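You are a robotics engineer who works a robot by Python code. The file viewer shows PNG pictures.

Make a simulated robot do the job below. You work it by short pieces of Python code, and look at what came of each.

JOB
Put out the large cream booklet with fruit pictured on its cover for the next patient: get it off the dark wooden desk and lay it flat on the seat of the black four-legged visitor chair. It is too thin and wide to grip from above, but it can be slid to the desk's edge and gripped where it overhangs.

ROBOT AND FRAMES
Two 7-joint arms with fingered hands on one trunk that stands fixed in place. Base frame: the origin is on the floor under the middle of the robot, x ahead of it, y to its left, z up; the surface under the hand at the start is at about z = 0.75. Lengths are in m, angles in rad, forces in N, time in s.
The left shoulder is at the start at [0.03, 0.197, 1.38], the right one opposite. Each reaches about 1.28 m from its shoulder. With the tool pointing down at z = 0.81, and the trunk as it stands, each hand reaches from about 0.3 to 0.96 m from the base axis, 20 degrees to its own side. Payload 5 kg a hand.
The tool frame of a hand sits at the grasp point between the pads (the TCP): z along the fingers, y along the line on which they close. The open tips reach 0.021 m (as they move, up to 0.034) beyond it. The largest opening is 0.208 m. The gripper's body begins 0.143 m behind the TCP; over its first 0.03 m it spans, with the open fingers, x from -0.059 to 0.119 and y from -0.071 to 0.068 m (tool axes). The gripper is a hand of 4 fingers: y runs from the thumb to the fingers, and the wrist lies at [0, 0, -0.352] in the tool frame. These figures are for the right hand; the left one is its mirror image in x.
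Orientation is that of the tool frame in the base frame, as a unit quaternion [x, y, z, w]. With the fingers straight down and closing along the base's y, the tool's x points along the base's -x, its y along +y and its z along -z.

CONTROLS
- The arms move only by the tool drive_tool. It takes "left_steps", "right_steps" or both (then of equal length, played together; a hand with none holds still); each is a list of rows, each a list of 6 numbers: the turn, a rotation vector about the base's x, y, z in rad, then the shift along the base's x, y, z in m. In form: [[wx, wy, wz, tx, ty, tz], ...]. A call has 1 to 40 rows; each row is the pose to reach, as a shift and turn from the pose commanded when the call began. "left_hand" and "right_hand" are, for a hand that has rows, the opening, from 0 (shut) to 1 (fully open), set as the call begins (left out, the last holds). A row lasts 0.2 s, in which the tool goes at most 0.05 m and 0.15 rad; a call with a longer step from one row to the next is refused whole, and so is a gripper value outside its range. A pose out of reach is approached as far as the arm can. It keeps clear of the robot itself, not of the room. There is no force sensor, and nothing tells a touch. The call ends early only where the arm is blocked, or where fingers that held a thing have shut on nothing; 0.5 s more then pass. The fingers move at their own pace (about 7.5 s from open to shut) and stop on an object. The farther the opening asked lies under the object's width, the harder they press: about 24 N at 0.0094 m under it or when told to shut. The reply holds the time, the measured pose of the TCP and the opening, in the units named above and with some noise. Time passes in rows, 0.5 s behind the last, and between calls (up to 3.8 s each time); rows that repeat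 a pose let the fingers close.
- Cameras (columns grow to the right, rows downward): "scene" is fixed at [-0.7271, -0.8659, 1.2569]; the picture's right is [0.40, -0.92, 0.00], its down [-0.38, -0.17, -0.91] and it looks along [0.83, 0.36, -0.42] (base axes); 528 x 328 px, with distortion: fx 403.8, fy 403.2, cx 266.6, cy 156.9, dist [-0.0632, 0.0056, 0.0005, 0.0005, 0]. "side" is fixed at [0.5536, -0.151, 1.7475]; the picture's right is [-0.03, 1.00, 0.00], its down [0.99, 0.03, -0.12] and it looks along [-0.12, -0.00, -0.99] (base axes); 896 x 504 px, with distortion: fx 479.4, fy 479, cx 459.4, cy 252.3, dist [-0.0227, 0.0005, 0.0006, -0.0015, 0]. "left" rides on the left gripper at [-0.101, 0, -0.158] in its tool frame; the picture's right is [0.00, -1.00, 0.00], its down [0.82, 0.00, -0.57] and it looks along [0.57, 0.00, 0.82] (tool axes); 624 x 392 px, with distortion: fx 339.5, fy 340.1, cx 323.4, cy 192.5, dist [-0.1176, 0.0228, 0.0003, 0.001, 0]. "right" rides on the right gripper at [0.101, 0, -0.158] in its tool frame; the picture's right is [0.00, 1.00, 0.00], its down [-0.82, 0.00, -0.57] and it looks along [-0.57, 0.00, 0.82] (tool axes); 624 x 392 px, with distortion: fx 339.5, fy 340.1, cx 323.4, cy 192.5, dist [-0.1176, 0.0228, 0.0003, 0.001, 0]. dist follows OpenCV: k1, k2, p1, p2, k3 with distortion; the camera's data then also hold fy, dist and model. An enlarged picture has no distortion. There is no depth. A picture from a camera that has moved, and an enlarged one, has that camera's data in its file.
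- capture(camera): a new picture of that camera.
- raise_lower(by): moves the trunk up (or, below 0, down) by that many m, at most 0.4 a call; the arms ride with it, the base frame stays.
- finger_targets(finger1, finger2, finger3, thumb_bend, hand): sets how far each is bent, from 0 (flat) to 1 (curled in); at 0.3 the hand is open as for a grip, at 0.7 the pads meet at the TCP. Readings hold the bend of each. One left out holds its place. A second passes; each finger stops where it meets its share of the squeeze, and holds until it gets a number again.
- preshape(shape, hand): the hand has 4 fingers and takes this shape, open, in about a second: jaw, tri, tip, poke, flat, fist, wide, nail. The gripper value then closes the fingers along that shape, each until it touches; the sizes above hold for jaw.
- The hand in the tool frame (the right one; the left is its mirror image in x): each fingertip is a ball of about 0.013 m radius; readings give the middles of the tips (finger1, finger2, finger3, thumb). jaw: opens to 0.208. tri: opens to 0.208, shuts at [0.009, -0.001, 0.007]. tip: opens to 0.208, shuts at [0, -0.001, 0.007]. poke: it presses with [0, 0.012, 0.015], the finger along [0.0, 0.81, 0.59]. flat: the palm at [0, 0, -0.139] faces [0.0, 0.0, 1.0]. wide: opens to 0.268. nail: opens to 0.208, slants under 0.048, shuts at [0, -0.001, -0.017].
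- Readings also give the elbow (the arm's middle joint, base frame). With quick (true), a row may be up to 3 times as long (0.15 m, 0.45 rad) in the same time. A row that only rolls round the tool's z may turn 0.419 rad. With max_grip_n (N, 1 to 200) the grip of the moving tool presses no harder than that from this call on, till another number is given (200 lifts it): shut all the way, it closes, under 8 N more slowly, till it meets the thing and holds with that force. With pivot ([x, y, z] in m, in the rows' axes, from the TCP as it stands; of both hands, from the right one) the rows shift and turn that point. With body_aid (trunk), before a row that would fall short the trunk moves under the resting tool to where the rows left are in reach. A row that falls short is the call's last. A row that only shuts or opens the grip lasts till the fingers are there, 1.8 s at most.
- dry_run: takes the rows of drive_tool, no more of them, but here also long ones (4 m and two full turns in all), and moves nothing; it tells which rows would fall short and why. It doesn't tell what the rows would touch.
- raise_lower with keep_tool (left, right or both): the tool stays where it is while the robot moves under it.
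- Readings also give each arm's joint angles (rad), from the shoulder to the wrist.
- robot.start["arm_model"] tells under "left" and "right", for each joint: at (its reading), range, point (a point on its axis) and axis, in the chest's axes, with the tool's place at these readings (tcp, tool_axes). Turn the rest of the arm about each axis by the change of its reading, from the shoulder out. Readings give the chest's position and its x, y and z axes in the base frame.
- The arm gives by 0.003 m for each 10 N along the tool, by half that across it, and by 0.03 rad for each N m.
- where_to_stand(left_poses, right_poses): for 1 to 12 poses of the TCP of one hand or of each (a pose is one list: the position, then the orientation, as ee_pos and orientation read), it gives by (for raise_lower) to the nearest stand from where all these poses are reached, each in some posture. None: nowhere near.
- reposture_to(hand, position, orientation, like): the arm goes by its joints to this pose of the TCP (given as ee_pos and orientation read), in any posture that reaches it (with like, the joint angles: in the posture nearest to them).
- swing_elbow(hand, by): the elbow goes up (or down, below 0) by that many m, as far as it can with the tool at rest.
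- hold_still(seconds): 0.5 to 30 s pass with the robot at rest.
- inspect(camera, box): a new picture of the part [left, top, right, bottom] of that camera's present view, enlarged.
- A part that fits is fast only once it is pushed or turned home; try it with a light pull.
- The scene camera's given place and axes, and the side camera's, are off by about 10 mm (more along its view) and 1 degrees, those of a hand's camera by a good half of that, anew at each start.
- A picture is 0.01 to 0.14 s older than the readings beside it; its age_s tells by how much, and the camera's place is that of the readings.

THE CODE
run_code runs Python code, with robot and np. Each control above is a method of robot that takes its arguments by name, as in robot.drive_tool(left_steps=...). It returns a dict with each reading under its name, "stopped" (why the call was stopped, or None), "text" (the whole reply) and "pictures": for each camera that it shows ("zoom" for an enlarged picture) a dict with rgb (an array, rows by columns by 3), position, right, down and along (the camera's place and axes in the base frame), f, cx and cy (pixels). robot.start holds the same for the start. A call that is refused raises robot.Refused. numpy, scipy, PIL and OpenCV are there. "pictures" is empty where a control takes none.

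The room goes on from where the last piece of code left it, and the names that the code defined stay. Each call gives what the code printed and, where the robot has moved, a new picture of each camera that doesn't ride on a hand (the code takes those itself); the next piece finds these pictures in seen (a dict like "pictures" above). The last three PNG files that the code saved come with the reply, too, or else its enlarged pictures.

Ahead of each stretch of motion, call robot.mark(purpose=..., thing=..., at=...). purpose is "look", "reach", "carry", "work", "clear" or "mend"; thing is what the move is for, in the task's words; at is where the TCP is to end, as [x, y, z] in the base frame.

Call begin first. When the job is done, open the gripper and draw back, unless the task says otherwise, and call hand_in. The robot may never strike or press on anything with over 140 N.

Request:
begin()

```text
The code runs in /workdir/runs/start0.
time: 0.0
left_ee_pos: [0.7521, -0.0313, 1.0203]
left_orientation: [0.0, 1.0, 0.0, -0.001]
left_gripper_width: 0.2079
left_shape: jaw
left_bend: [0.3, 0.3, 0.3, 0.3]
left_fingertips: [[-0.0372, 0.1165, 0.0077], [0.0, 0.1169, 0.0077], [0.0374, 0.1167, 0.0077], [0.0001, -0.1199, 0.005]]
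left_joint angles: [-0.522, 1.031, -0.379, 1.431, -0.014, 0.817, 1.883]
left_elbow: [0.4105, 0.0831, 1.6491]
right_ee_pos: [0.5283, -0.6443, 0.9524]
right_orientation: [0.0, 1.0, 0.001, 0.0]
right_gripper_width: 0.2081
right_shape: jaw
right_bend: [0.3, 0.3, 0.3, 0.3]
right_fingertips: [[0.0372, 0.1166, 0.0092], [-0.0003, 0.1157, 0.0088], [-0.0369, 0.1161, 0.0094], [-0.0002, -0.1187, 0.0059]]
right_joint angles: [0.613, 0.63, -0.159, 1.71, -0.297, 0.586, -2.073]
right_elbow: [0.2831, -0.4966, 1.6553]
trunk travel left (down, up): [-0.232, 0.258]
chest position: [0.0049, -0.003, 1.3766]
chest axes: [[1.0, 0.0, -0.0041], [0.0, 1.0, 0.0024], [0.0041, -0.0024, 1.0]]
at 0 s; pictures: scene, side
```

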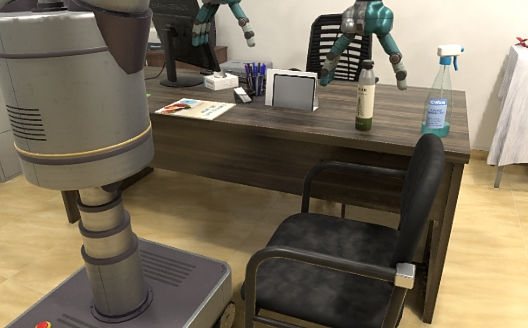

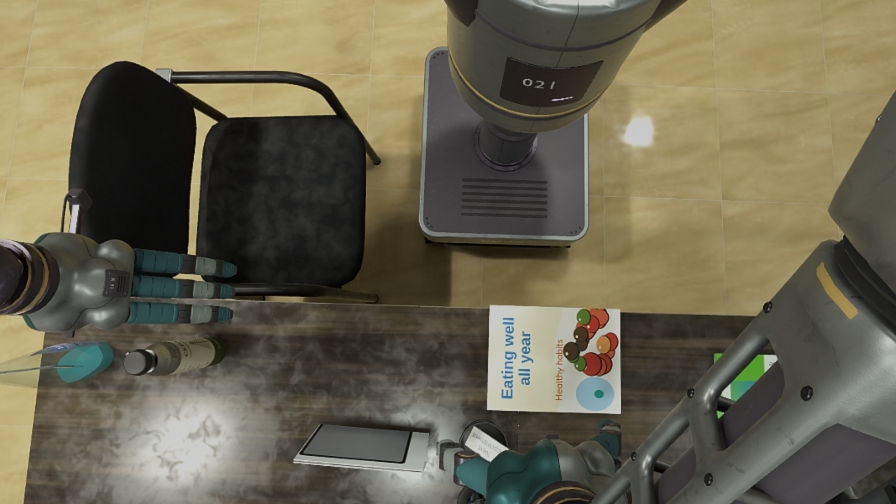

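```python
from PIL import Image
import cv2
print(robot.start.keys())
for k,v in robot.start['pictures'].items():
    print(k,{a:b for a,b in v.items() if a!='rgb'})
print(robot.start['arm_model'])
r=robot.inspect(camera='side',box=[440,270,680,450]); z1=r['pictures']['zoom']; print({a:b for a,b in z1.items() if a!='rgb'}, z1['rgb'].shape)
r=robot.inspect(camera='scene',box=[130,60,290,160]); z2=r['pictures']['zoom']; print({a:b for a,b in z2.items() if a!='rgb'}, z2['rgb'].shape)
r=robot.inspect(camera='scene',box=[220,120,480,328]); z3=r['pictures']['zoom']; print({a:b for a,b in z3.items() if a!='rgb'}, z3['rgb'].shape)
```

```text
dict_keys(['stopped', 'text', 'time', 'left_ee_pos', 'left_orientation', 'left_gripper_width', 'left_shape', 'left_bend', 'left_fingertips', 'left_joint angles', 'left_elbow', 'right_ee_pos', 'right_orientation', 'right_gripper_width', 'right_shape', 'right_bend', 'right_fingertips', 'right_joint angles', 'right_elbow', 'trunk travel left (down, up)', 'chest position', 'chest axes', 'pictures', 'arm_model'])
scene {'position': array([-0.7271, -0.8659,  1.2569]), 'right': array([ 0.3957, -0.9184,  0.    ]), 'down': array([-0.3835, -0.1652, -0.9086]), 'along': array([ 0.8345,  0.3595, -0.4176]), 'f': 403.8, 'cx': 266.6, 'cy': 156.9, 'fy': 403.2, 'dist': array([-0.0632,  0.0056,  0.0005,  0.0005,  0.    ]), 'model': 'radial', 'age_s': 0.077}
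right {'position': array([ 0.4285, -0.6441,  1.111 ]), 'right': array([0.0046, 1.    , 0.0022]), 'down': array([ 0.8205, -0.0051,  0.5717]), 'along': array([ 5.717e-01, -8.000e-04, -8.205e-01]), 'f': 339.5, 'cx': 323.4, 'cy': 192.5, 'fy': 340.1, 'dist': array([-0.1176,  0.0228,  0.0003,  0.001 ,  0.    ]), 'model': 'radial', 'age_s': 0.036}
left {'position': array([ 0.8556, -0.0315,  1.179 ]), 'right': array([ 4.8e-03, -1.0e+00, -6.0e-04]), 'down': array([-0.8203, -0.0044,  0.572 ]), 'along': array([-0.572 , -0.0023, -0.8203]), 'f': 339.5, 'cx': 323.4, 'cy': 192.5, 'fy': 340.1, 'dist': array([-0.1176,  0.0228,  0.0003,  0.001 ,  0.    ]), 'model': 'radial', 'age_s': 0.039}
side {'position': array([ 0.5536, -0.151 ,  1.7475]), 'right': array([-0.0294,  0.9996,  0.    ]), 'down': array([ 0.9925,  0.0292, -0.1184]), 'along': array([-0.1184, -0.0035, -0.993 ]), 'f': 479.4, 'cx': 459.4, 'cy': 252.3, 'fy': 479.0, 'dist': array([-0.0227,  0.0005,  0.0006, -0.0015,  0.    ]), 'model': 'radial', 'age_s': 0.055}
{'left': {'at': [-0.52185, 1.03097, -0.37804, 1.43065, -0.01449, 0.81751, 1.88408], 'range': [[-2.25147, 2.25147], [-1.46608, 2.05949], [-2.56563, 2.56563], [0.03491, 2.56563], [-2.86234, 2.86234], [-2.00713, 2.00713], [-3.00197, 3.00197]], 'point': [[0.025, 0.1388, -0.1657], [0.0243, 0.2002, 0.0013], [0.1307, 0.1681, 0.0922], [0.4048, 0.0845, 0.2708], [0.5315, 0.044, 0.2067], [0.7414, -0.0243, 0.003], [0.7419, -0.0246, -0.067]], 'axis': [[-0.0039, 0.3452, 0.9385], [0.4997, 0.8136, -0.2972], [-0.7411, 0.2239, -0.633], [0.2989, 0.9542, -0.0123], [-0.6988, 0.2276, 0.6781], [0.3082, 0.9513, -0.0016], [-0.0072, 0.004, 1.0]], 'slides': [False, False, False, False, False, False, False], 'tcp': [0.7439, -0.0258, -0.3491], 'tool_axes': [[-1.0, 0.0, -0.0072], [0.0001, 1.0, -0.004],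 [0.0072, -0.004, -1.0]]}, 'right': {'at': [0.61331, 0.63076, -0.1597, 1.7106, -0.29723, 0.58643, -2.07258], 'range': [[-2.25147, 2.25147], [-1.46608, 2.05949], [-2.56563, 2.56563], [0.03491, 2.56563], [-2.86234, 2.86234], [-2.00713, 2.00713], [-3.00197, 3.00197]], 'point': [[0.025, -0.1329, -0.1651], [0.0243, -0.1935, 0.0023], [0.0932, -0.2788, 0.095], [0.2781, -0.4931, 0.279], [0.3713, -0.5586, 0.1851], [0.5188, -0.6395, -0.0637], [0.5194, -0.6397, -0.1337]], 'axis': [[0.0039, 0.3406, -0.9402], [0.5744, 0.7688, 0.2809], [0.4796, -0.5942, 0.6457], [0.6726, 0.7215, 0.1645], [0.4913, -0.2691, -0.8284], [0.4811, 0.8767, 0.0005], [0.0074, -0.0035, -1.0]], 'slides': [False, False, False, False, False, False, False], 'tcp': [0.5215, -0.6407, -0.4158], 'tool_axes': [[-1.0, 0.0, -0.0074], [0.0001, 1.0, -0.0035], [0.0074, -0.0035, -1.0]]}}
{'position': array([ 0.5536, -0.151 ,  1.7475]), 'right': array([-0.0294,  0.9996,  0.    ]), 'down': array([ 0.9925,  0.0292, -0.1184]), 'along': array([-0.1184, -0.0035, -0.993 ]), 'f': 1331.9, 'cx': 164.9, 'cy': -49.2, 'age_s': 0.055} (506, 896, 3)
{'position': array([-0.7271, -0.8659,  1.2569]), 'right': array([ 0.3957, -0.9184,  0.    ]), 'down': array([-0.3835, -0.1652, -0.9086]), 'along': array([ 0.8345,  0.3595, -0.4176]), 'f': 1309.0, 'cx': 450.0, 'cy': 318.3, 'age_s': 0.077} (328, 528, 3)
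{'position': array([-0.7271, -0.8659,  1.2569]), 'right': array([ 0.3957, -0.9184,  0.    ]), 'down': array([-0.3835, -0.1652, -0.9086]), 'along': array([ 0.8345,  0.3595, -0.4176]), 'f': 620.0, 'cx': 131.6, 'cy': 57.7, 'age_s': 0.077} (328, 528, 3)
at 0 s; pictures: 002_zoom.png, 003_zoom.png, 004_zoom.png
```

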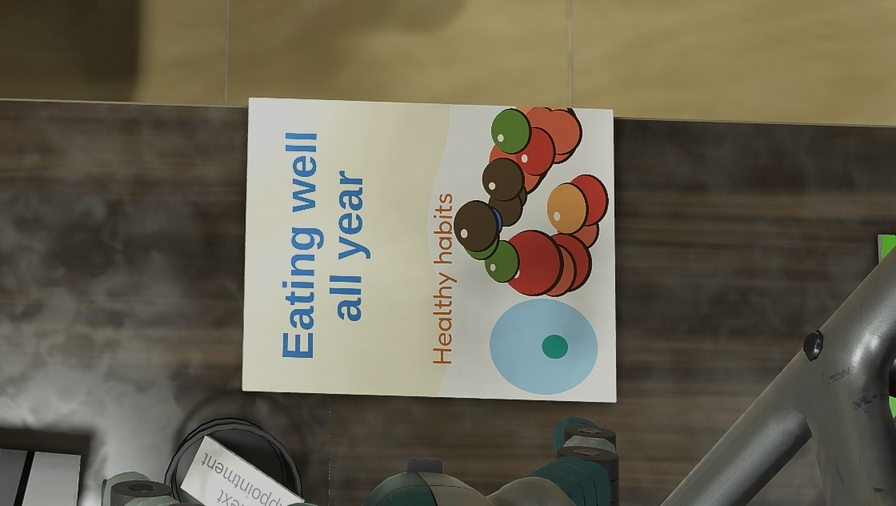

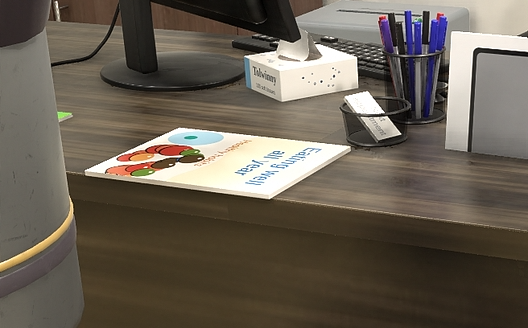

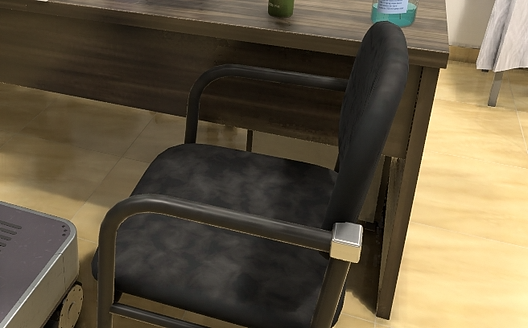

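```python
L0=robot.capture(camera='left')['pictures']['left']; R0=robot.capture(camera='right')['pictures']['right']
Image.fromarray(L0['rgb']).resize((1248,784),Image.LANCZOS).save('L0.png'); Image.fromarray(R0['rgb']).resize((1248,784),Image.LANCZOS).save('R0.png')
z4=robot.inspect(camera='scene',box=[150,85,240,135])['pictures']['zoom']
print({a:b for a,b in z4.items() if a!='rgb'})
Image.fromarray(z4['rgb']).resize((1056,656),Image.LANCZOS).save('z4.png')
```

```text
{'position': array([-0.7271, -0.8659,  1.2569]), 'right': array([ 0.3957, -0.9184,  0.    ]), 'down': array([-0.3835, -0.1652, -0.9086]), 'along': array([ 0.8345,  0.3595, -0.4176]), 'f': 2345.5, 'cx': 682.6, 'cy': 438.6, 'age_s': 0.077}
at 0 s; pictures: L0.png, R0.png, z4.png
```

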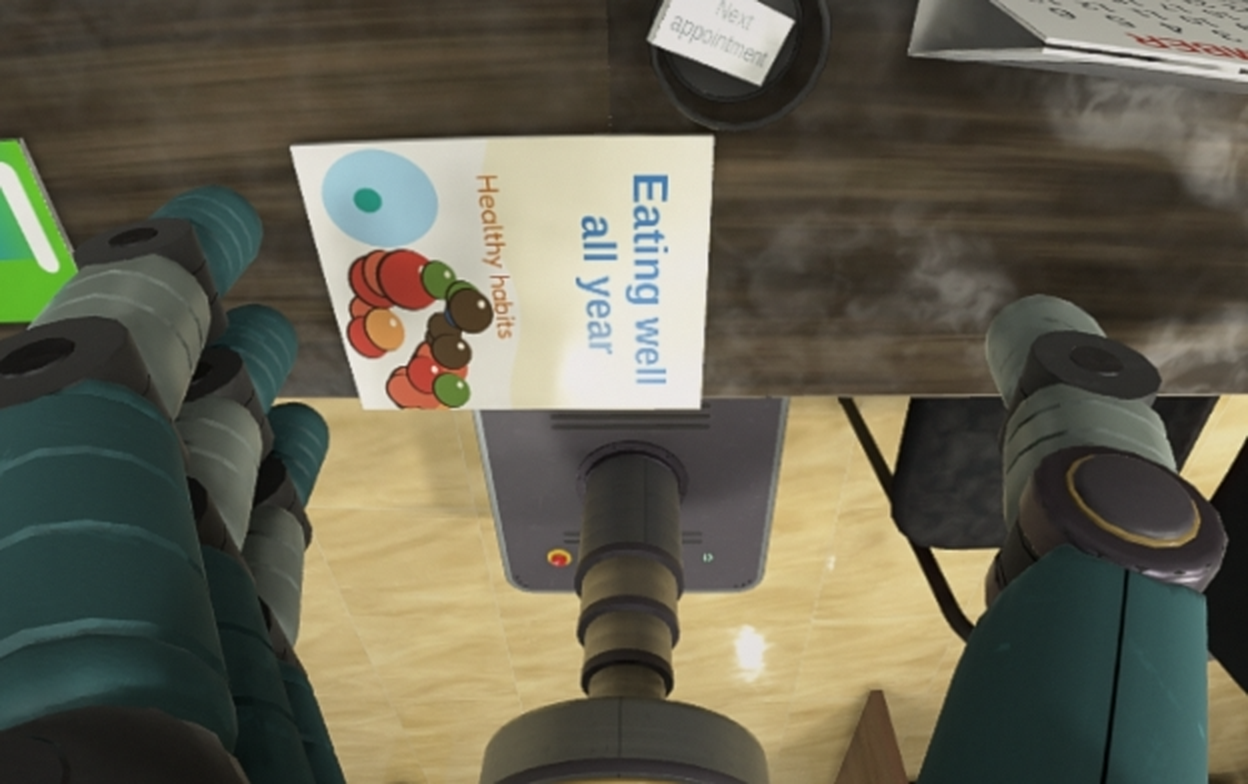

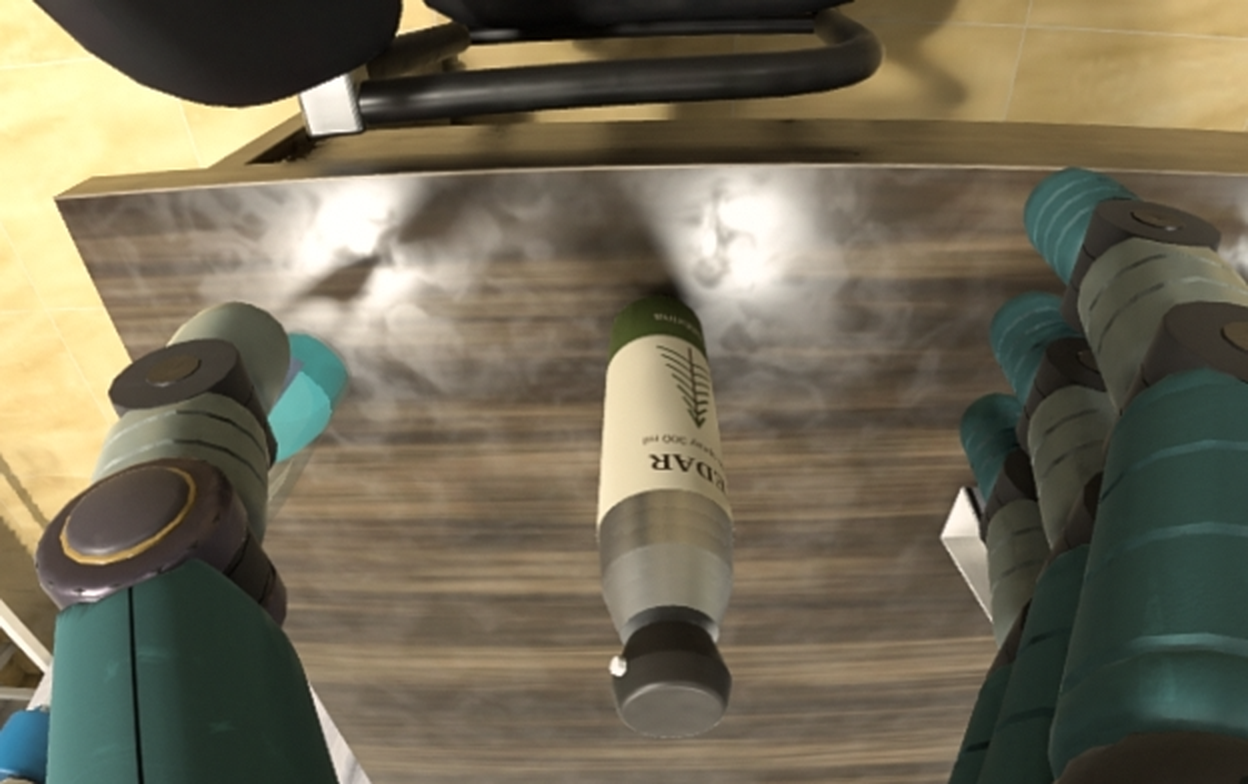

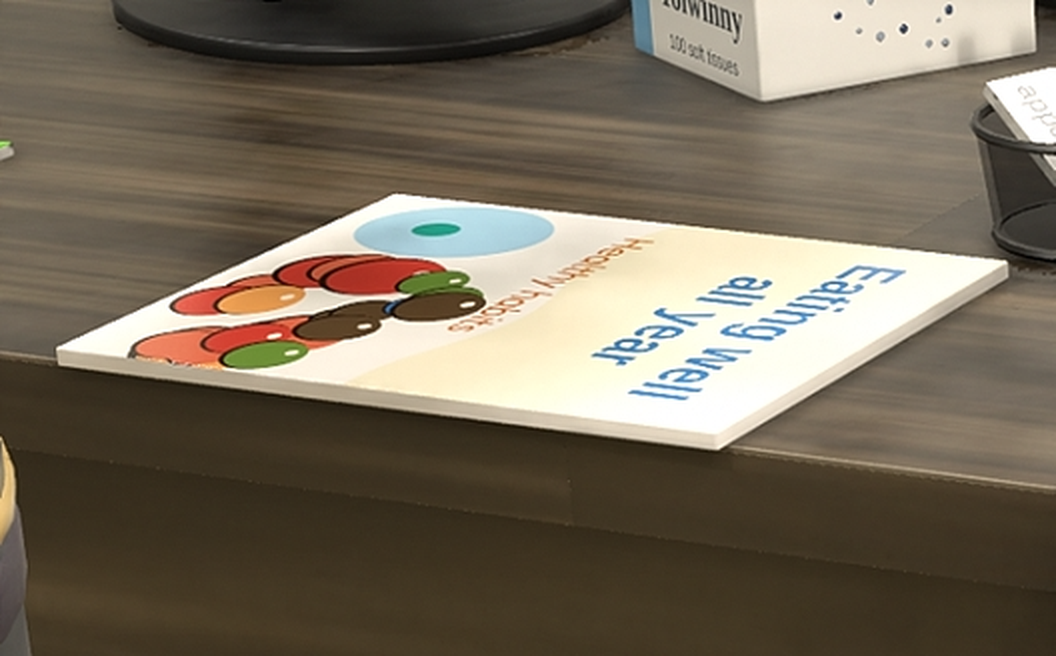

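```python
from scipy.spatial.transform import Rotation as Rot
np.set_printoptions(precision=4,suppress=True)
def ray(p,u,v):
    K=np.array([[p['f'],0,p['cx']],[0,p.get('fy',p['f']),p['cy']],[0,0,1.]])
    d=np.array(p.get('dist',np.zeros(5)),float)
    n=cv2.undistortPoints(np.array([[[u,v]]],float),K,d)[0,0]
    r=n[0]*np.array(p['right'])+n[1]*np.array(p['down'])+np.array(p['along'])
    return np.array(p['position'],float),r/np.linalg.norm(r)
def onz(p,u,v,z):
    o,r=ray(p,u,v); return o+r*(z-o[2])/r[2]
def tri(*obs):
    A=np.zeros((3,3));b=np.zeros(3);rs=[]
    for p,u,v in obs:
        o,r=ray(p,u,v);M=np.eye(3)-np.outer(r,r);A+=M;b+=M@o;rs.append((o,M))
    X=np.linalg.solve(A,b);return X,[round(float(np.linalg.norm(M@(X-o))),4) for o,M in rs]
def proj(p,X):
    X=np.atleast_2d(X)-p['position']
    c=np.stack([X@p['right'],X@p['down'],X@p['along']],1)
    K=np.array([[p['f'],0,p['cx']],[0,p.get('fy',p['f']),p['cy']],[0,0,1.]])
    return cv2.projectPoints(c,np.zeros(3),np.zeros(3),K,np.array(p.get('dist',np.zeros(5)),float))[0][:,0]
S0=robot.start['pictures']['side'];C0=robot.start['pictures']['scene']
h=lambda u,v:((u+.5)/2-.5,(v+.5)/2-.5)
sd=[(249,97.5),(613,110),(616.5,402),(242.5,390)]
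sc=[(718,434),(56,347),(394,194),(1008,261)]
lf=[(701,408),(364,409),(290,146),(714,135)]
for a,b,c in zip(sd,sc,lf):
    print(tri((z1,*a),(z4,*h(*b)),(L0,*h(*c))), tri((z1,*a),(L0,*h(*c))))
    print('   ',onz(z1,*a,.757),onz(z4,*h(*b),.757),onz(L0,*h(*c),.757))
print('edge L',[onz(L0,*h(u,v),.75) for u,v in[(310,397),(720,396),(980,395)]])
print('edge R',[onz(R0,*h(u,v),.75) for u,v in[(56,199),(620,166),(1000,168)]])
print('edge S',[onz(z1,u,v,.75) for u,v in[(0,99),(240,106),(620,118),(890,126)]])
z5=robot.inspect(camera='side',box=[50,40,410,330])['pictures']['zoom']
z6=robot.inspect(camera='scene',box=[290,0,490,150])['pictures']['zoom']
z7=robot.inspect(camera='side',box=[0,180,280,400])['pictures']['zoom']
```

```text
(array([ 0.5386, -0.0836,  0.7448]), [0.0063, 0.0044, 0.0101]) (array([ 0.5412, -0.0818,  0.7556]), [0.0074, 0.0074])
    [ 0.5428 -0.0891  0.757 ] [ 0.503  -0.1094  0.757 ] [ 0.5403 -0.0745  0.757 ]
(array([0.5395, 0.1872, 0.7441]), [0.0054, 0.0087, 0.0125]) (array([0.5454, 0.1813, 0.7676]), [0.005, 0.005])
    [0.5441 0.1797 0.757 ] [0.4915 0.1418 0.757 ] [0.5375 0.1923 0.757 ]
(array([0.7501, 0.1892, 0.7422]), [0.0071, 0.009, 0.014]) (array([0.75  , 0.1764, 0.7818]), [0.0048, 0.0048])
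    [0.7529 0.1801 0.757 ] [0.69  0.14  0.757] [0.7448 0.1947 0.757 ]
(array([ 0.7503, -0.0825,  0.7425]), [0.0077, 0.0033, 0.0106]) (array([ 0.7501, -0.0809,  0.7544]), [0.0087, 0.0087])
    [ 0.7524 -0.0892  0.757 ] [ 0.706  -0.1093  0.757 ] [ 0.7479 -0.0725  0.757 ]
edge L [array([0.5438, 0.2387, 0.75  ]), array([ 0.5468, -0.0894,  0.75  ]), array([ 0.5486, -0.2986,  0.75  ])]
edge R [array([ 0.5434, -0.9943,  0.75  ]), array([ 0.5372, -0.6584,  0.75  ]), array([ 0.5357, -0.45  ,  0.75  ])]
edge S [array([ 0.5493, -0.2739,  0.75  ]), array([ 0.5492, -0.0953,  0.75  ]), array([0.5498, 0.1872, 0.75  ]), array([0.5498, 0.3876, 0.75  ])]
at 0 s; pictures: 008_zoom.png, 009_zoom.png, 010_zoom.png
```

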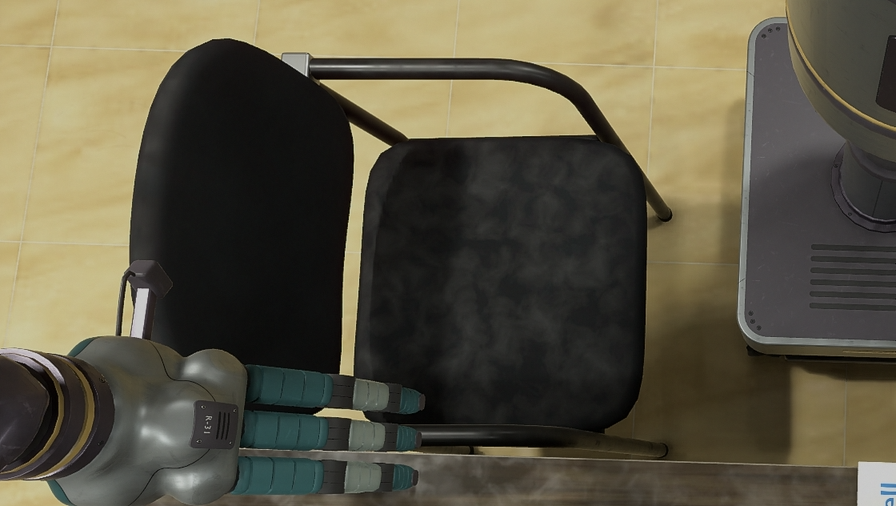

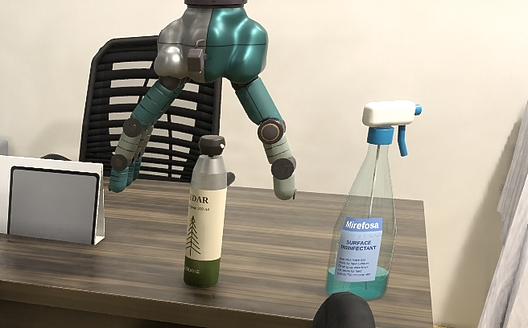

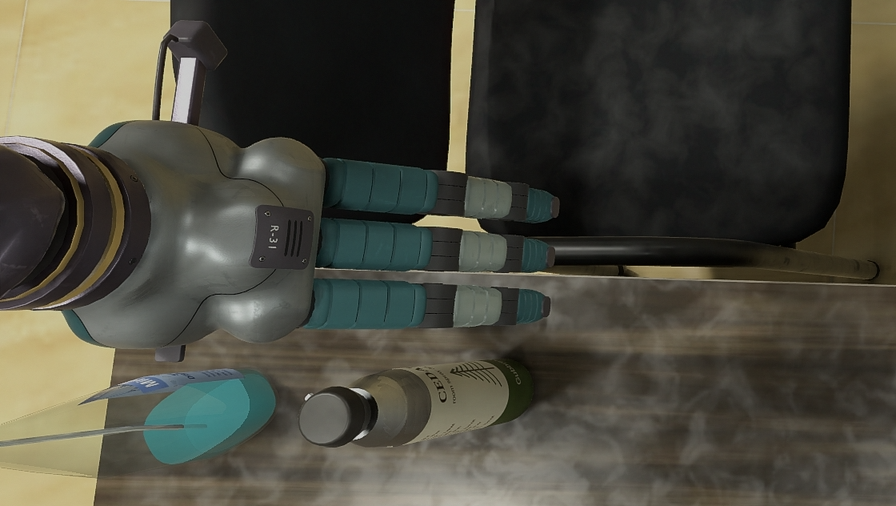

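```python
def zoom(cam,box,name,s=1):
    p=robot.inspect(camera=cam,box=box)['pictures']['zoom']
    im=Image.fromarray(p['rgb'])
    if s!=1: im=im.resize((im.width*s,im.height*s),Image.LANCZOS)
    im.save(name); return p
za=zoom('scene',[170,0,280,68],'za.png',2)
zb=zoom('scene',[305,30,425,105],'zb.png',2)
zc=robot.inspect(camera='scene',box=[300,120,500,328])['pictures']['zoom']
g=(255*(zc['rgb']/255.)**0.55).astype(np.uint8)
Image.fromarray(g).resize((1056,656),Image.LANCZOS).save('zc.png')
```

```text
at 0 s; pictures: za.png, zb.png, zc.png
```

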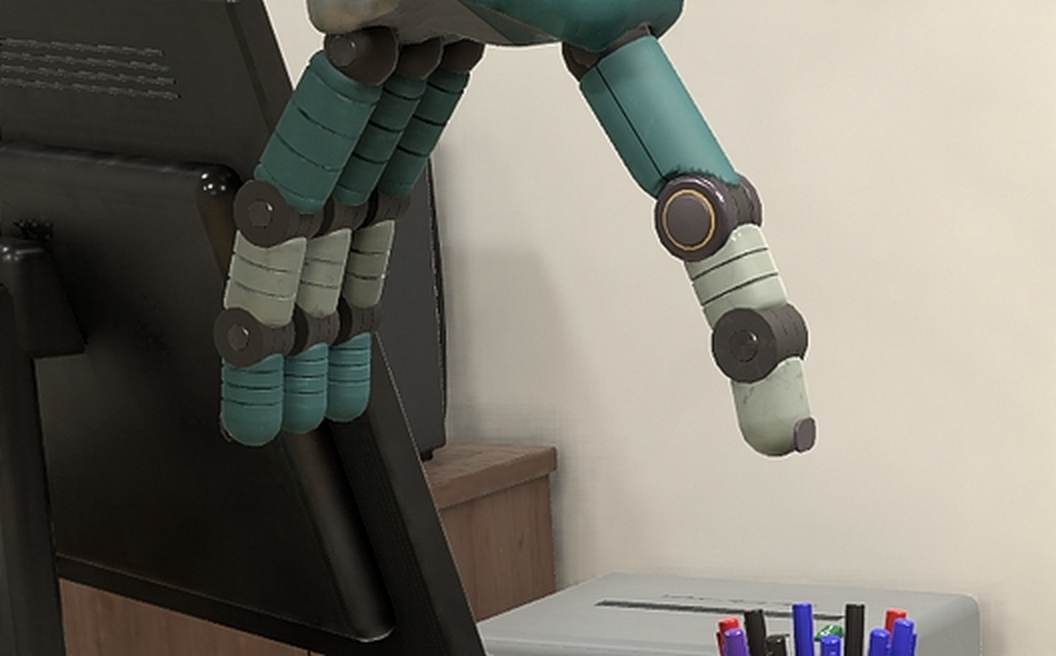

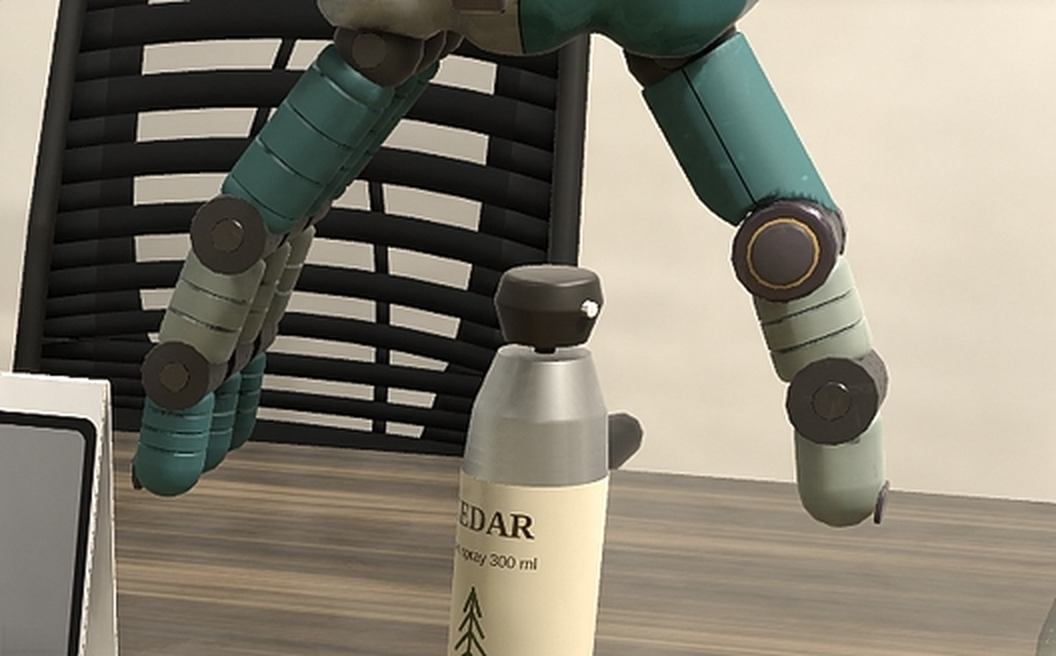

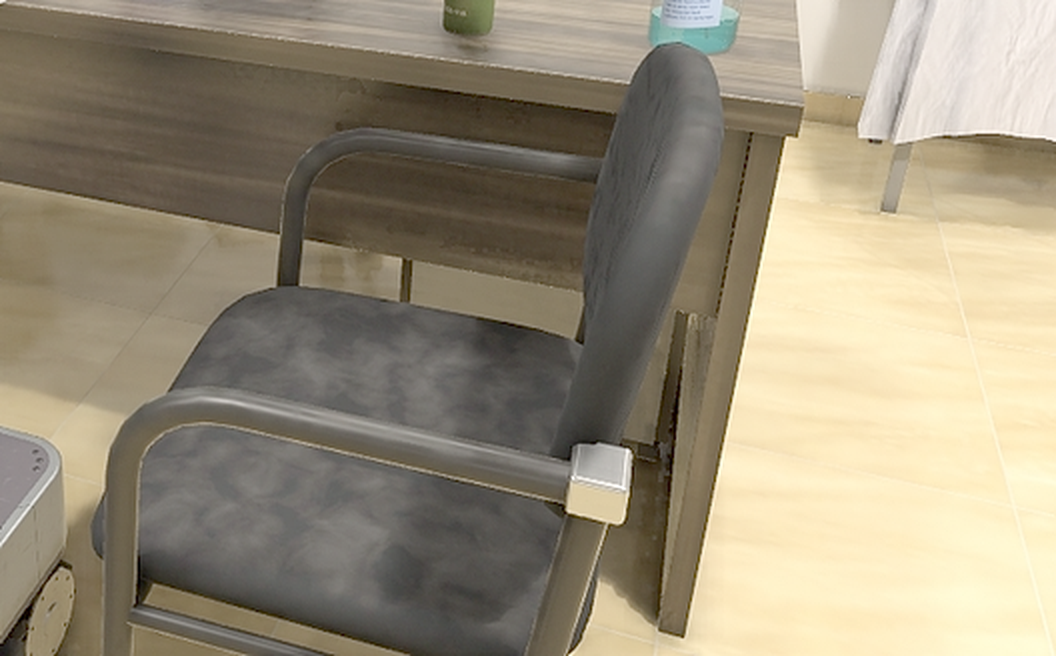

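```python
from scipy.optimize import least_squares
st=robot.start
def tipsW(r,hand):
    return np.array(r[hand+'_ee_pos'])+Rot.from_quat(r[hand+'_orientation']).apply(np.array(r[hand+'_fingertips']))
TL=tipsW(st,'left');TR=tipsW(st,'right')
cams=['scene','side','left','right']
def corr(p,d):
    # d: rot (cam axes), shift (cam axes)
    M=np.stack([p['right'],p['down'],p['along']],1)
    M2=M@Rot.from_rotvec(d[:3]).as_matrix()
    q=dict(p);q['right'],q['down'],q['along']=M2.T;q['position']=p['position']+M@d[3:];return q
known=[('scene',za,h(250,417),TL[2]),('scene',za,h(298,405),TL[1]),('scene',za,h(342,395),TL[0]),('scene',za,h(772,421),TL[3]),
('scene',zb,h(169,462),TR[0]),('scene',zb,h(838,485),TR[3]),
('side',z7,(543,205),TR[0]),('side',z7,(537,255),TR[1]),('side',z7,(533,307),TR[2])]
print(proj(L0,TL)*2, proj(R0,TR)*2, proj(z1,TL))
free={'cap':[('scene',zb,h(550,272)),('side',z7,(325,418)),('right',R0,h(672,707))],
'noz':[('scene',zb,h(591,309)),('right',R0,h(618,666)),('side',z7,(308,396))],
'brk':[('scene',zc,h(601,466)),('side',z5,(296,66))]}
book=[[('side',z1,a),('scene',z4,h(*b)),('left',L0,h(*c))] for a,b,c in zip(sd,sc,lf)]
edge=[('left',L0,h(310,397)),('left',L0,h(720,396)),('left',L0,h(980,395)),('right',R0,h(620,166)),('right',R0,h(1000,168)),
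('side',z1,(0,99)),('side',z1,(240,106)),('side',z1,(620,118)),('side',z1,(890,126)),('side',z7,(400,271)),('side',z7,(890,286)),
('scene',z4,h(0,358)),('scene',z4,h(740,450)),('scene',z4,h(1050,488)),('scene',zc,h(400,50))]
def rerr(p,uv,X):
    o,r=ray(p,*uv);d=X-o;return d-r*(d@r)
def unpack(x):
    D={c:x[6*i:6*i+6] for i,c in enumerate(cams)}
    b=x[24:30];e=x[30:33];F=x[33:].reshape(-1,3);return D,b,e,F
def corners(b):
    R=Rot.from_euler('z',b[3]).as_matrix()
    return np.array([b[:3]+R@np.array([sx*b[4]/2,sy*b[5]/2,0]) for sx,sy in[(-1,-1),(-1,1),(1,1),(1,-1)]])
TH=0.0065
def res(x):
    D,b,e,F=unpack(x);out=[]
    for c in cams:
        k=1 if c in('scene','side') else .55
        out+=list(D[c][:3]/(0.012*k))+list(D[c][3:]/(np.array([.007,.007,.012])*k))
    for c,p,uv,X in known: out+=list(rerr(corr(p,D[c]),uv,X)/.0015)
    for X,obs in zip(corners(b),book):
        for c,p,uv in obs: out+=list(rerr(corr(p,D[c]),uv,X)/.001)
    for X,obs in zip(F,free.values()):
        for c,p,uv in obs: out+=list(rerr(corr(p,D[c]),uv,X)/.002)
    E=np.array([e[0],0,b[2]-TH]);t=np.array([np.sin(e[1]),np.cos(e[1]),0])
    for c,p,uv in edge:
        o,r=ray(corr(p,D[c]),*uv);n=np.cross(r,t);out.append((E-o)@n/np.linalg.norm(n)/.0012)
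    for c,p,uv in[('scene',zc,h(803,103)),('right',R0,h(56,199))]: out+=list(rerr(corr(p,D[c]),uv,E+t*e[2])/.0015)
    return np.array(out)
x0=np.r_[np.zeros(24),.645,.05,.756,0,.21,.27,.545,0,-1,np.concatenate([tri(*[(p,*uv) for c,p,uv in o])[0] for o in free.values()])]
s=least_squares(res,x0);D,b,e,F=unpack(s.x)
sig=np.sqrt(np.diag(np.linalg.inv(s.jac.T@s.jac)))
print(s.cost,len(s.fun));print(D);print('book',b,sig[24:30]);print('edge',e,sig[30:33]);print(F)
cs=lambda p:corr(p,D['scene']);cd=lambda p:corr(p,D['side']);cl=lambda p:corr(p,D['left']);cr=lambda p:corr(p,D['right'])
def onx(p,u,v,x):
    o,r=ray(p,u,v); return o+r*(x-o[0])/r[0]
print('thick',onx(cs(z4),*h(718,434),.54),onx(cs(z4),*h(718,450),.54))
print('slab',onx(cs(zc),*h(803,103),e[0]),onx(cs(zc),*h(798,137),e[0]),'foot',onz(cs(zc),*h(684,637),0))
print(proj(cl(L0),TL)*2, proj(cr(R0),TR)*2)
```

```text
[[ 216.6366  232.6221]
 [ 255.6015  349.0891]
 [ 291.7173  445.4748]
 [1048.1702  357.7341]] [[1078.7851  217.7474]
 [1035.6444  337.8397]
 [1001.1324  432.8739]
 [ 245.9866  346.1009]] [[600.2744 573.5994]
 [600.4224 500.0732]
 [599.4386 427.0214]
 [153.4802 487.6383]]
13.360151144076044 132
{'scene': array([ 0.0093, -0.0098,  0.0193, -0.0009,  0.0057, -0.0067]), 'side': array([ 0.0067,  0.0105, -0.0063,  0.002 , -0.0035,  0.0018]), 'left': array([-0.0058, -0.0013,  0.005 ,  0.0022,  0.004 , -0.0008]), 'right': array([-0.0024,  0.0002,  0.0075, -0.0002,  0.0019,  0.003 ])}
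book [0.6362 0.0586 0.7581 0.0026 0.2092 0.269 ] [0.0021 0.0019 0.0012 0.0033 0.001  0.0012]
edge [ 0.5381 -0.0049 -0.9887] [0.0018 0.0028 0.0024]
[[ 0.644  -0.6374  0.9925]
 [ 0.6313 -0.6559  0.9833]
 [ 0.015  -0.86    0.6683]]
thick [ 0.54   -0.0707  0.7546] [ 0.54   -0.0702  0.749 ]
slab [ 0.5381 -0.988   0.7525] [ 0.5381 -0.9897  0.7156] foot [ 0.573  -0.9804  0.    ]
[[ 211.5407  217.3555]
 [ 251.273   334.139 ]
 [ 288.0993  430.9982]
 [1040.6183  338.4782]] [[1084.7426  203.2536]
 [1041.3203  326.2543]
 [1006.541   423.4585]
 [ 240.1462  340.6389]]
at 0 s; pictures: none, as the robot has not moved
```

```python
print('R0 lower edge',onx(cr(R0),*h(760,120),.538),onx(cr(R0),*h(760,120),.6))
print('panel bottom',[onx(cs(zc),*h(400,257),x) for x in(.58,.6,.65)])
def avg(cam,box,n=4):
    ps=[robot.inspect(camera=cam,box=box)['pictures']['zoom'] for i in range(n)]
    p=dict(ps[0]);p['rgb']=np.mean([q['rgb'].astype(np.float32) for q in ps],0);return p
sA=avg('scene',[245,205,410,328]);sB=avg('side',[185,105,385,300])
def ortho(p,xs,ys,z):
    X,Y=np.meshgrid(xs,ys,indexing='ij');P=np.stack([X.ravel(),Y.ravel(),np.full(X.size,z)],1)
    uv=proj(p,P).reshape(len(xs),len(ys),2).astype(np.float32)
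    return cv2.remap(p['rgb'].astype(np.float32),uv[...,0],uv[...,1],cv2.INTER_LINEAR)
xs=np.arange(0,.52,.002);ys=np.arange(-.88,-.32,.002)
def hp(a): a=a.mean(2);return cv2.GaussianBlur(a,(0,0),1.5)-cv2.GaussianBlur(a,(0,0),8)
zs=np.arange(.42,.53,.004)
st_=[(hp(ortho(cs(sA),xs,ys,z)),hp(ortho(cd(sB),xs,ys,z))) for z in zs]
for xc in(.17,.26,.35):
  for yc in(-.46,-.52,-.58,-.64):
    m=np.outer(abs(xs-xc)<.05,abs(ys-yc)<.035)
    c=[np.corrcoef(a[m],b_[m])[0,1] for a,b_ in st_];print(xc,yc,round(zs[np.argmax(c)],3),round(max(c),2))
im=np.concatenate([ortho(cs(sA),xs,ys,.47),ortho(cd(sB),xs,ys,.47)],1)
Image.fromarray(np.clip(im*2.8,0,255).astype(np.uint8)).resize((1120,520)).save('o.png')
Image.fromarray(np.clip(sA['rgb']*2.2,0,255).astype(np.uint8)).resize((1056,656),Image.LANCZOS).save('sA.png')
Image.fromarray(np.clip(sB['rgb']*2.5,0,255).astype(np.uint8)).save('sB.png')
```

```text
R0 lower edge [ 0.538  -0.5701  0.6626] [ 0.6    -0.5268  0.4018]
panel bottom [array([ 0.58  , -0.5887,  0.4672]), array([ 0.6   , -0.5845,  0.4552]), array([ 0.65  , -0.5738,  0.4253])]
0.17 -0.46 0.452 0.47
0.17 -0.52 0.512 0.24
0.17 -0.58 0.468 0.46
0.17 -0.64 0.46 0.45
0.26 -0.46 0.456 0.21
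0.26 -0.52 0.468 0.35
0.26 -0.58 0.464 0.54
0.26 -0.64 0.468 0.25
0.35 -0.46 0.452 0.52
0.35 -0.52 0.464 0.88
0.35 -0.58 0.464 0.9
0.35 -0.64 0.464 0.9
at 0 s; pictures: o.png, sA.png, sB.png
```

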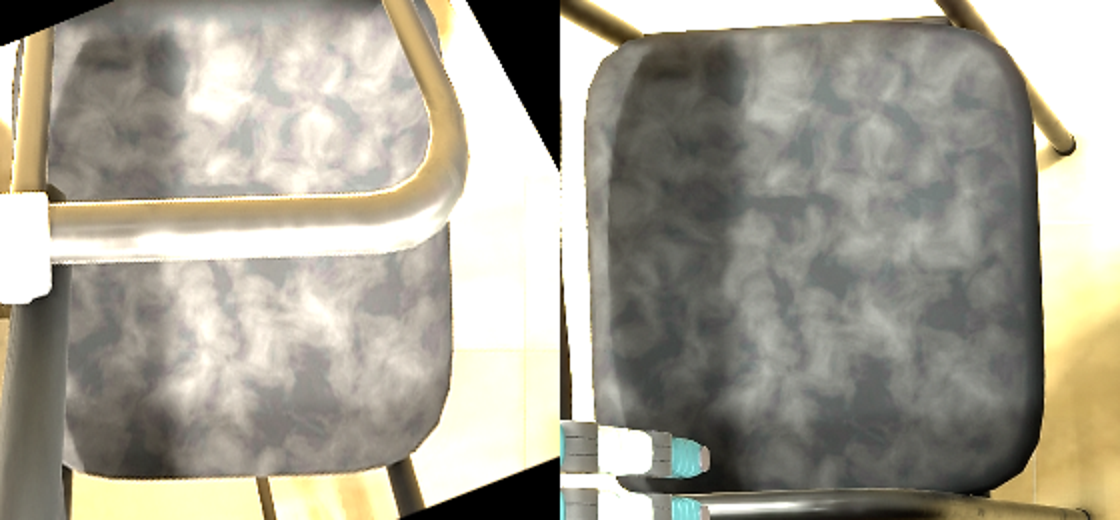

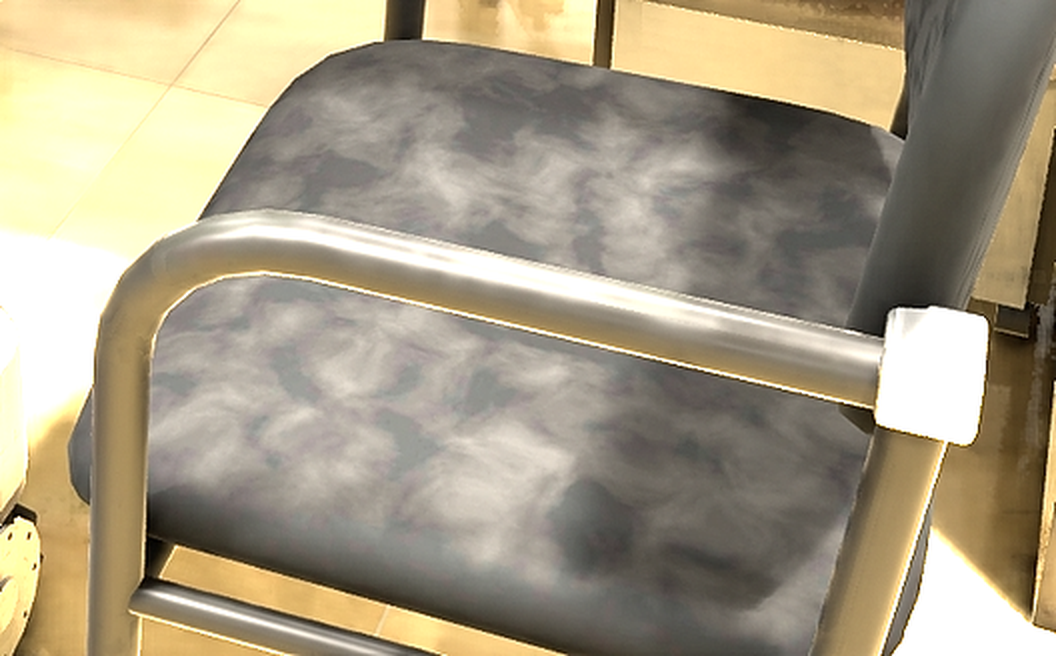

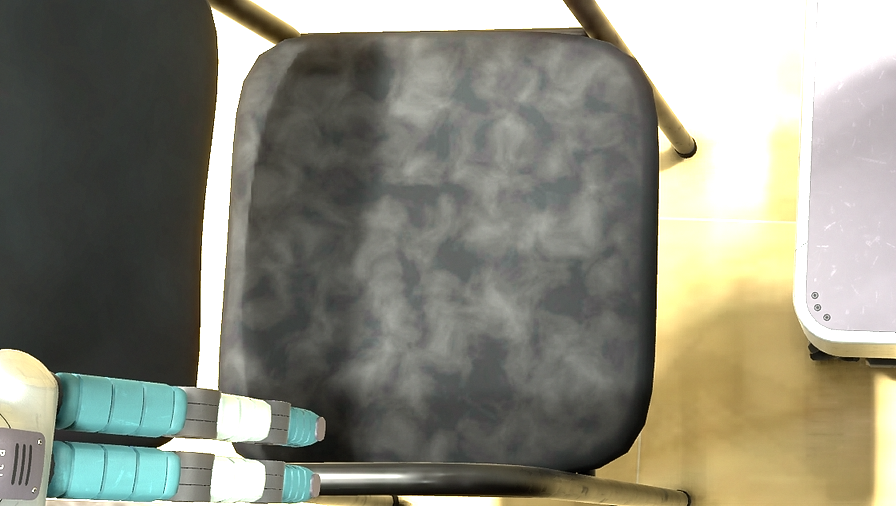

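```python
sA2=avg('scene',[262,205,350,260],6);sB2=avg('side',[270,190,385,290],6)
sA3=avg('scene',[248,255,336,310],6);sB3=avg('side',[270,108,385,208],6)
def hp(a): a=a.mean(2);return cv2.GaussianBlur(a,(0,0),1.2)-cv2.GaussianBlur(a,(0,0),5)
zs=np.arange(.40,.485,.002);ys=np.arange(-.66,-.38,.001)
for A_,B_,xs,xcs in[(sA2,sB2,np.arange(.27,.46,.001),(.32,.39)),(sA3,sB3,np.arange(.04,.2,.001),(.125,))]:
    st_=[(hp(ortho(cs(A_),xs,ys,z)),hp(ortho(cd(B_),xs,ys,z))) for z in zs]
    for xc in xcs:
        o=[]
        for yc in np.arange(-.60,-.405,.01):
            m=np.outer(abs(xs-xc)<.04,abs(ys-yc)<.009)
            best=max((np.corrcoef(a[m],np.roll(b_,k,1)[m])[0,1],z,k) for (a,b_),z in zip(st_,zs) for k in(-2,-1,0,1,2))
            o.append('%.2f: z%.3f c%.2f k%d'%(yc,best[1],best[0],best[2]))
        print(xc,o)
Image.fromarray(np.clip(sA2['rgb']*2.2,0,255).astype(np.uint8)).resize((1056,656),Image.LANCZOS).save('sA.png')
sA4=avg('scene',[200,230,340,328],3)
Image.fromarray(np.clip(255*(sA4['rgb']/255)**.5,0,255).astype(np.uint8)).resize((1056,656),Image.LANCZOS).save('sA4.png')
zt=zoom('scene',[0,0,300,328],'zt.png',2)
```

```text
0.32 ['-0.60: z0.462 c0.84 k2', '-0.59: z0.462 c0.87 k2', '-0.58: z0.462 c0.84 k2', '-0.57: z0.462 c0.85 k2', '-0.56: z0.462 c0.86 k2', '-0.55: z0.462 c0.85 k2', '-0.54: z0.462 c0.88 k2', '-0.53: z0.462 c0.87 k2', '-0.52: z0.462 c0.82 k2', '-0.51: z0.460 c0.70 k2', '-0.50: z0.460 c0.89 k2', '-0.49: z0.460 c0.85 k2', '-0.48: z0.458 c0.79 k2', '-0.47: z0.456 c0.68 k2', '-0.46: z0.454 c0.76 k2', '-0.45: z0.452 c0.65 k2', '-0.44: z0.450 c0.71 k2', '-0.43: z0.468 c0.38 k-2', '-0.42: z0.432 c0.95 k-2', '-0.41: z0.428 c0.98 k-1']
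0.39 ['-0.60: z0.464 c0.89 k2', '-0.59: z0.464 c0.86 k2', '-0.58: z0.464 c0.83 k2', '-0.57: z0.464 c0.78 k2', '-0.56: z0.464 c0.84 k2', '-0.55: z0.464 c0.85 k2', '-0.54: z0.464 c0.85 k2', '-0.53: z0.464 c0.91 k2', '-0.52: z0.464 c0.88 k2', '-0.51: z0.462 c0.76 k2', '-0.50: z0.462 c0.86 k2', '-0.49: z0.460 c0.78 k2', '-0.48: z0.460 c0.80 k2', '-0.47: z0.458 c0.73 k2', '-0.46: z0.456 c0.82 k2', '-0.45: z0.454 c0.78 k2', '-0.44: z0.450 c0.50 k2', '-0.43: z0.418 c0.40 k-2', '-0.42: z0.434 c0.88 k-2', '-0.41: z0.430 c0.86 k-1']
0.125 ['-0.60: z0.464 c0.85 k2', '-0.59: z0.464 c0.84 k2', '-0.58: z0.464 c0.77 k2', '-0.57: z0.464 c0.74 k2', '-0.56: z0.464 c0.78 k2', '-0.55: z0.464 c0.80 k2', '-0.54: z0.464 c0.69 k2', '-0.53: z0.464 c0.63 k2', '-0.52: z0.462 c0.80 k2', '-0.51: z0.462 c0.72 k2', '-0.50: z0.460 c0.63 k2', '-0.49: z0.460 c0.69 k2', '-0.48: z0.458 c0.71 k2', '-0.47: z0.456 c0.69 k2', '-0.46: z0.454 c0.25 k2', '-0.45: z0.454 c0.23 k2', '-0.44: z0.466 c0.38 k-2', '-0.43: z0.456 c0.39 k2', '-0.42: z0.456 c0.11 k2', '-0.41: z0.482 c0.21 k2']
at 0 s; pictures: sA.png, sA4.png, zt.png
```

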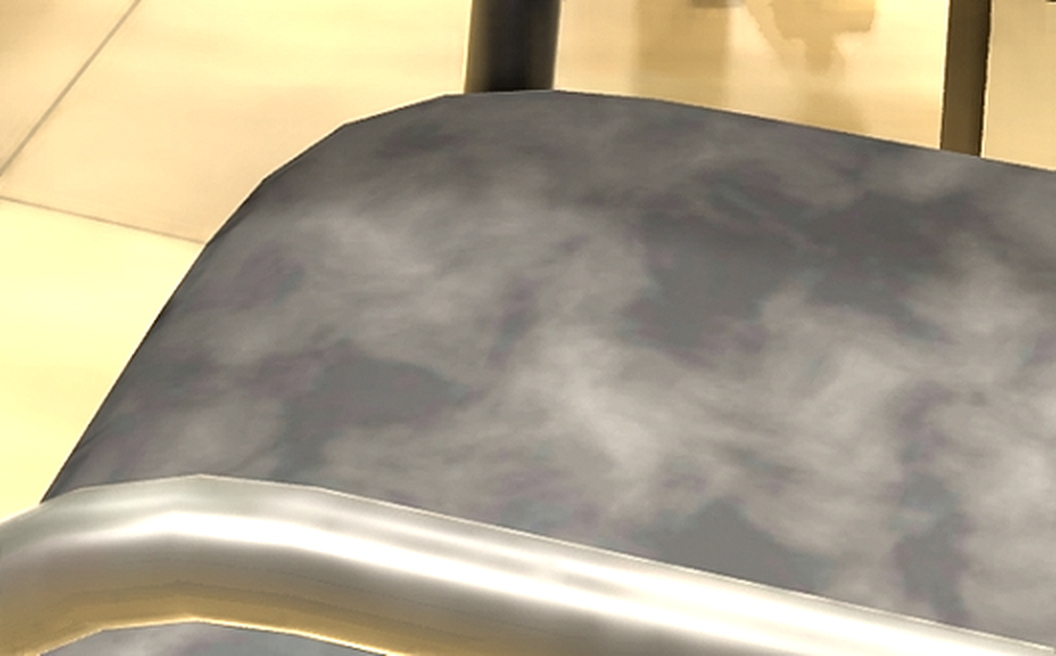

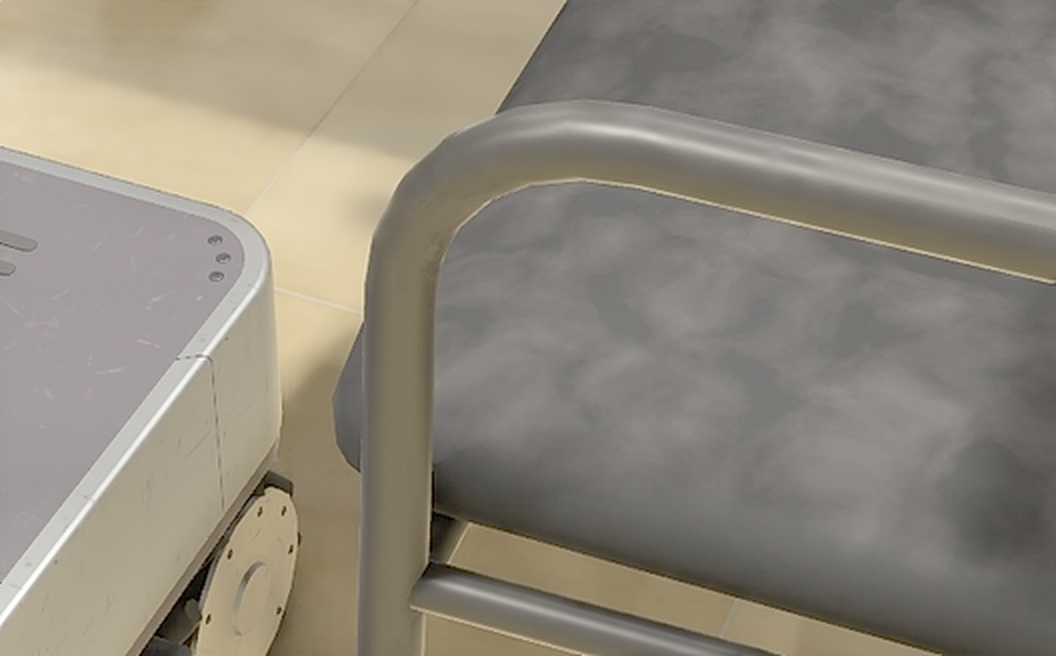

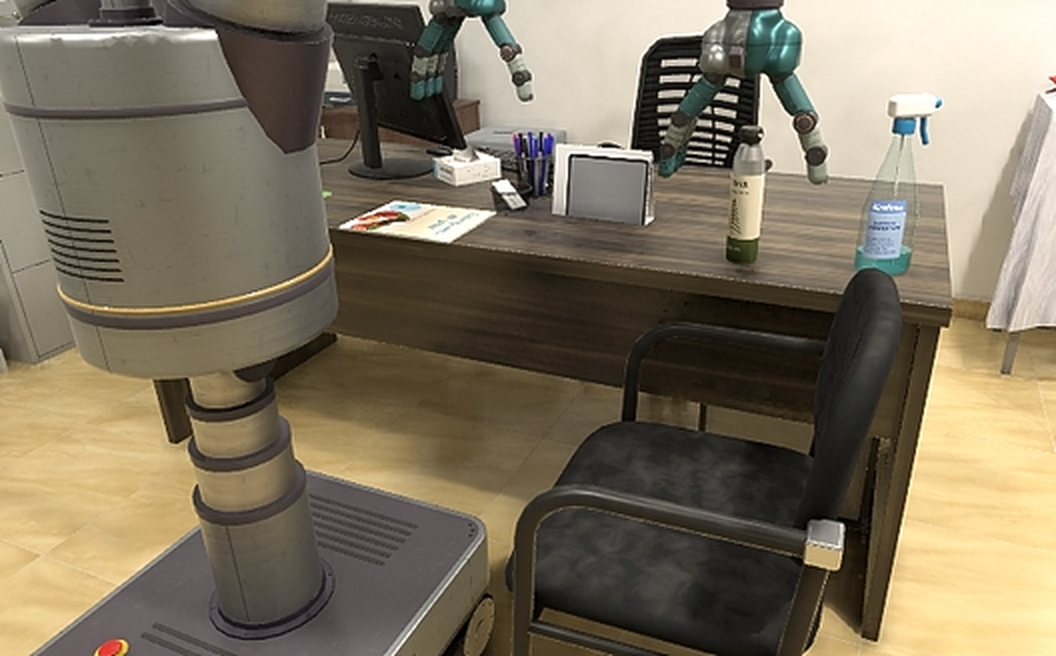

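```python
print('tissue',[onz(cs(z2),u,v,.751) for u,v in[(281,101),(246,88),(358,88)]])
print('monitor base',[onz(cs(z2),u,v,.751) for u,v in[(100,77),(175,92),(245,77)]])
print('cup',onz(cs(z2),378,140,.751),'pens',onz(cs(z2),415,116,.751),'calendar',onz(cs(z2),447,149,.751))
print('trunk',onz(cd(S0),530,132,.8),onz(cd(S0),452,75,.8))
def RR(psi,phi,roll=0):
    p,f=np.radians([psi,phi]);z=np.array([np.cos(f)*np.cos(p),np.cos(f)*np.sin(p),-np.sin(f)]);x=np.array([-np.sin(p),np.cos(p),0])
    return Rot.from_matrix(np.stack([x,np.cross(z,x),z],1))*Rot.from_euler('z',np.radians(roll))
cmdP=np.array(st['left_ee_pos']);cmdR=Rot.from_quat(st['left_orientation'])
def rows(poses): return [list(map(float,np.r_[(R*cmdR.inv()).as_rotvec(),np.array(p)-cmdP])) for p,R in poses]
plan=[([.715,.0586,.80],RR(0,95)),([.715,.0586,.785],RR(0,95)),([.63,.0586,.785],RR(0,95)),([.55,.07,.82],RR(-15,75)),([.47,.09,.80],RR(-30,45)),([.47,.095,.77],RR(-30,20)),([.5,.08,.755],RR(-30,0)),([.48,.06,.79],RR(-40,0)),([.38,-.08,.79],RR(-80,0)),([.29,-.25,.76],RR(-112,0))]
print(robot.dry_run(left_steps=rows(plan))['text'])
pp=lambda p,R:list(map(float,np.r_[p,R.as_quat()]))
print(robot.where_to_stand(left_poses=[pp([.277,-.38,.455],RR(-115,0)),pp([.29,-.33,.45],RR(-115,10)),pp([.257,-.5,.49],RR(-105,45))])['text'])
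print(robot.where_to_stand(left_poses=[pp([.277,-.38,.445],RR(-115,-8))])['text'])
```

```text
tissue [array([0.9378, 0.1439, 0.751 ]), array([0.9896, 0.2371, 0.751 ]), array([1.0458, 0.0687, 0.751 ])]
monitor base [array([0.9757, 0.5063, 0.751 ]), array([0.9321, 0.3305, 0.751 ]), array([1.0516, 0.2769, 0.751 ])]
cup [ 0.7999 -0.0872  0.751 ] pens [ 0.9267 -0.084   0.751 ] calendar [ 0.7924 -0.1925  0.751 ]
trunk [ 0.1747 -0.0056  0.8   ] [ 0.0565 -0.1709  0.8   ]
left hand would fall short: row 10 (row 10: the arm would meet the robot's body; short by 0.179 m and 5.393 rad; another posture of the arm reaches the last pose; with body_aid the robot looks for a place from which the rows are in reach)
left fingertips at the last pose, as now bent (base frame): [[0.252, -0.242, 0.879], [0.286, -0.256, 0.879], [0.32, -0.27, 0.879], [0.287, -0.254, 0.642]]
by: None
by: None
at 0 s; pictures: scene, side
```

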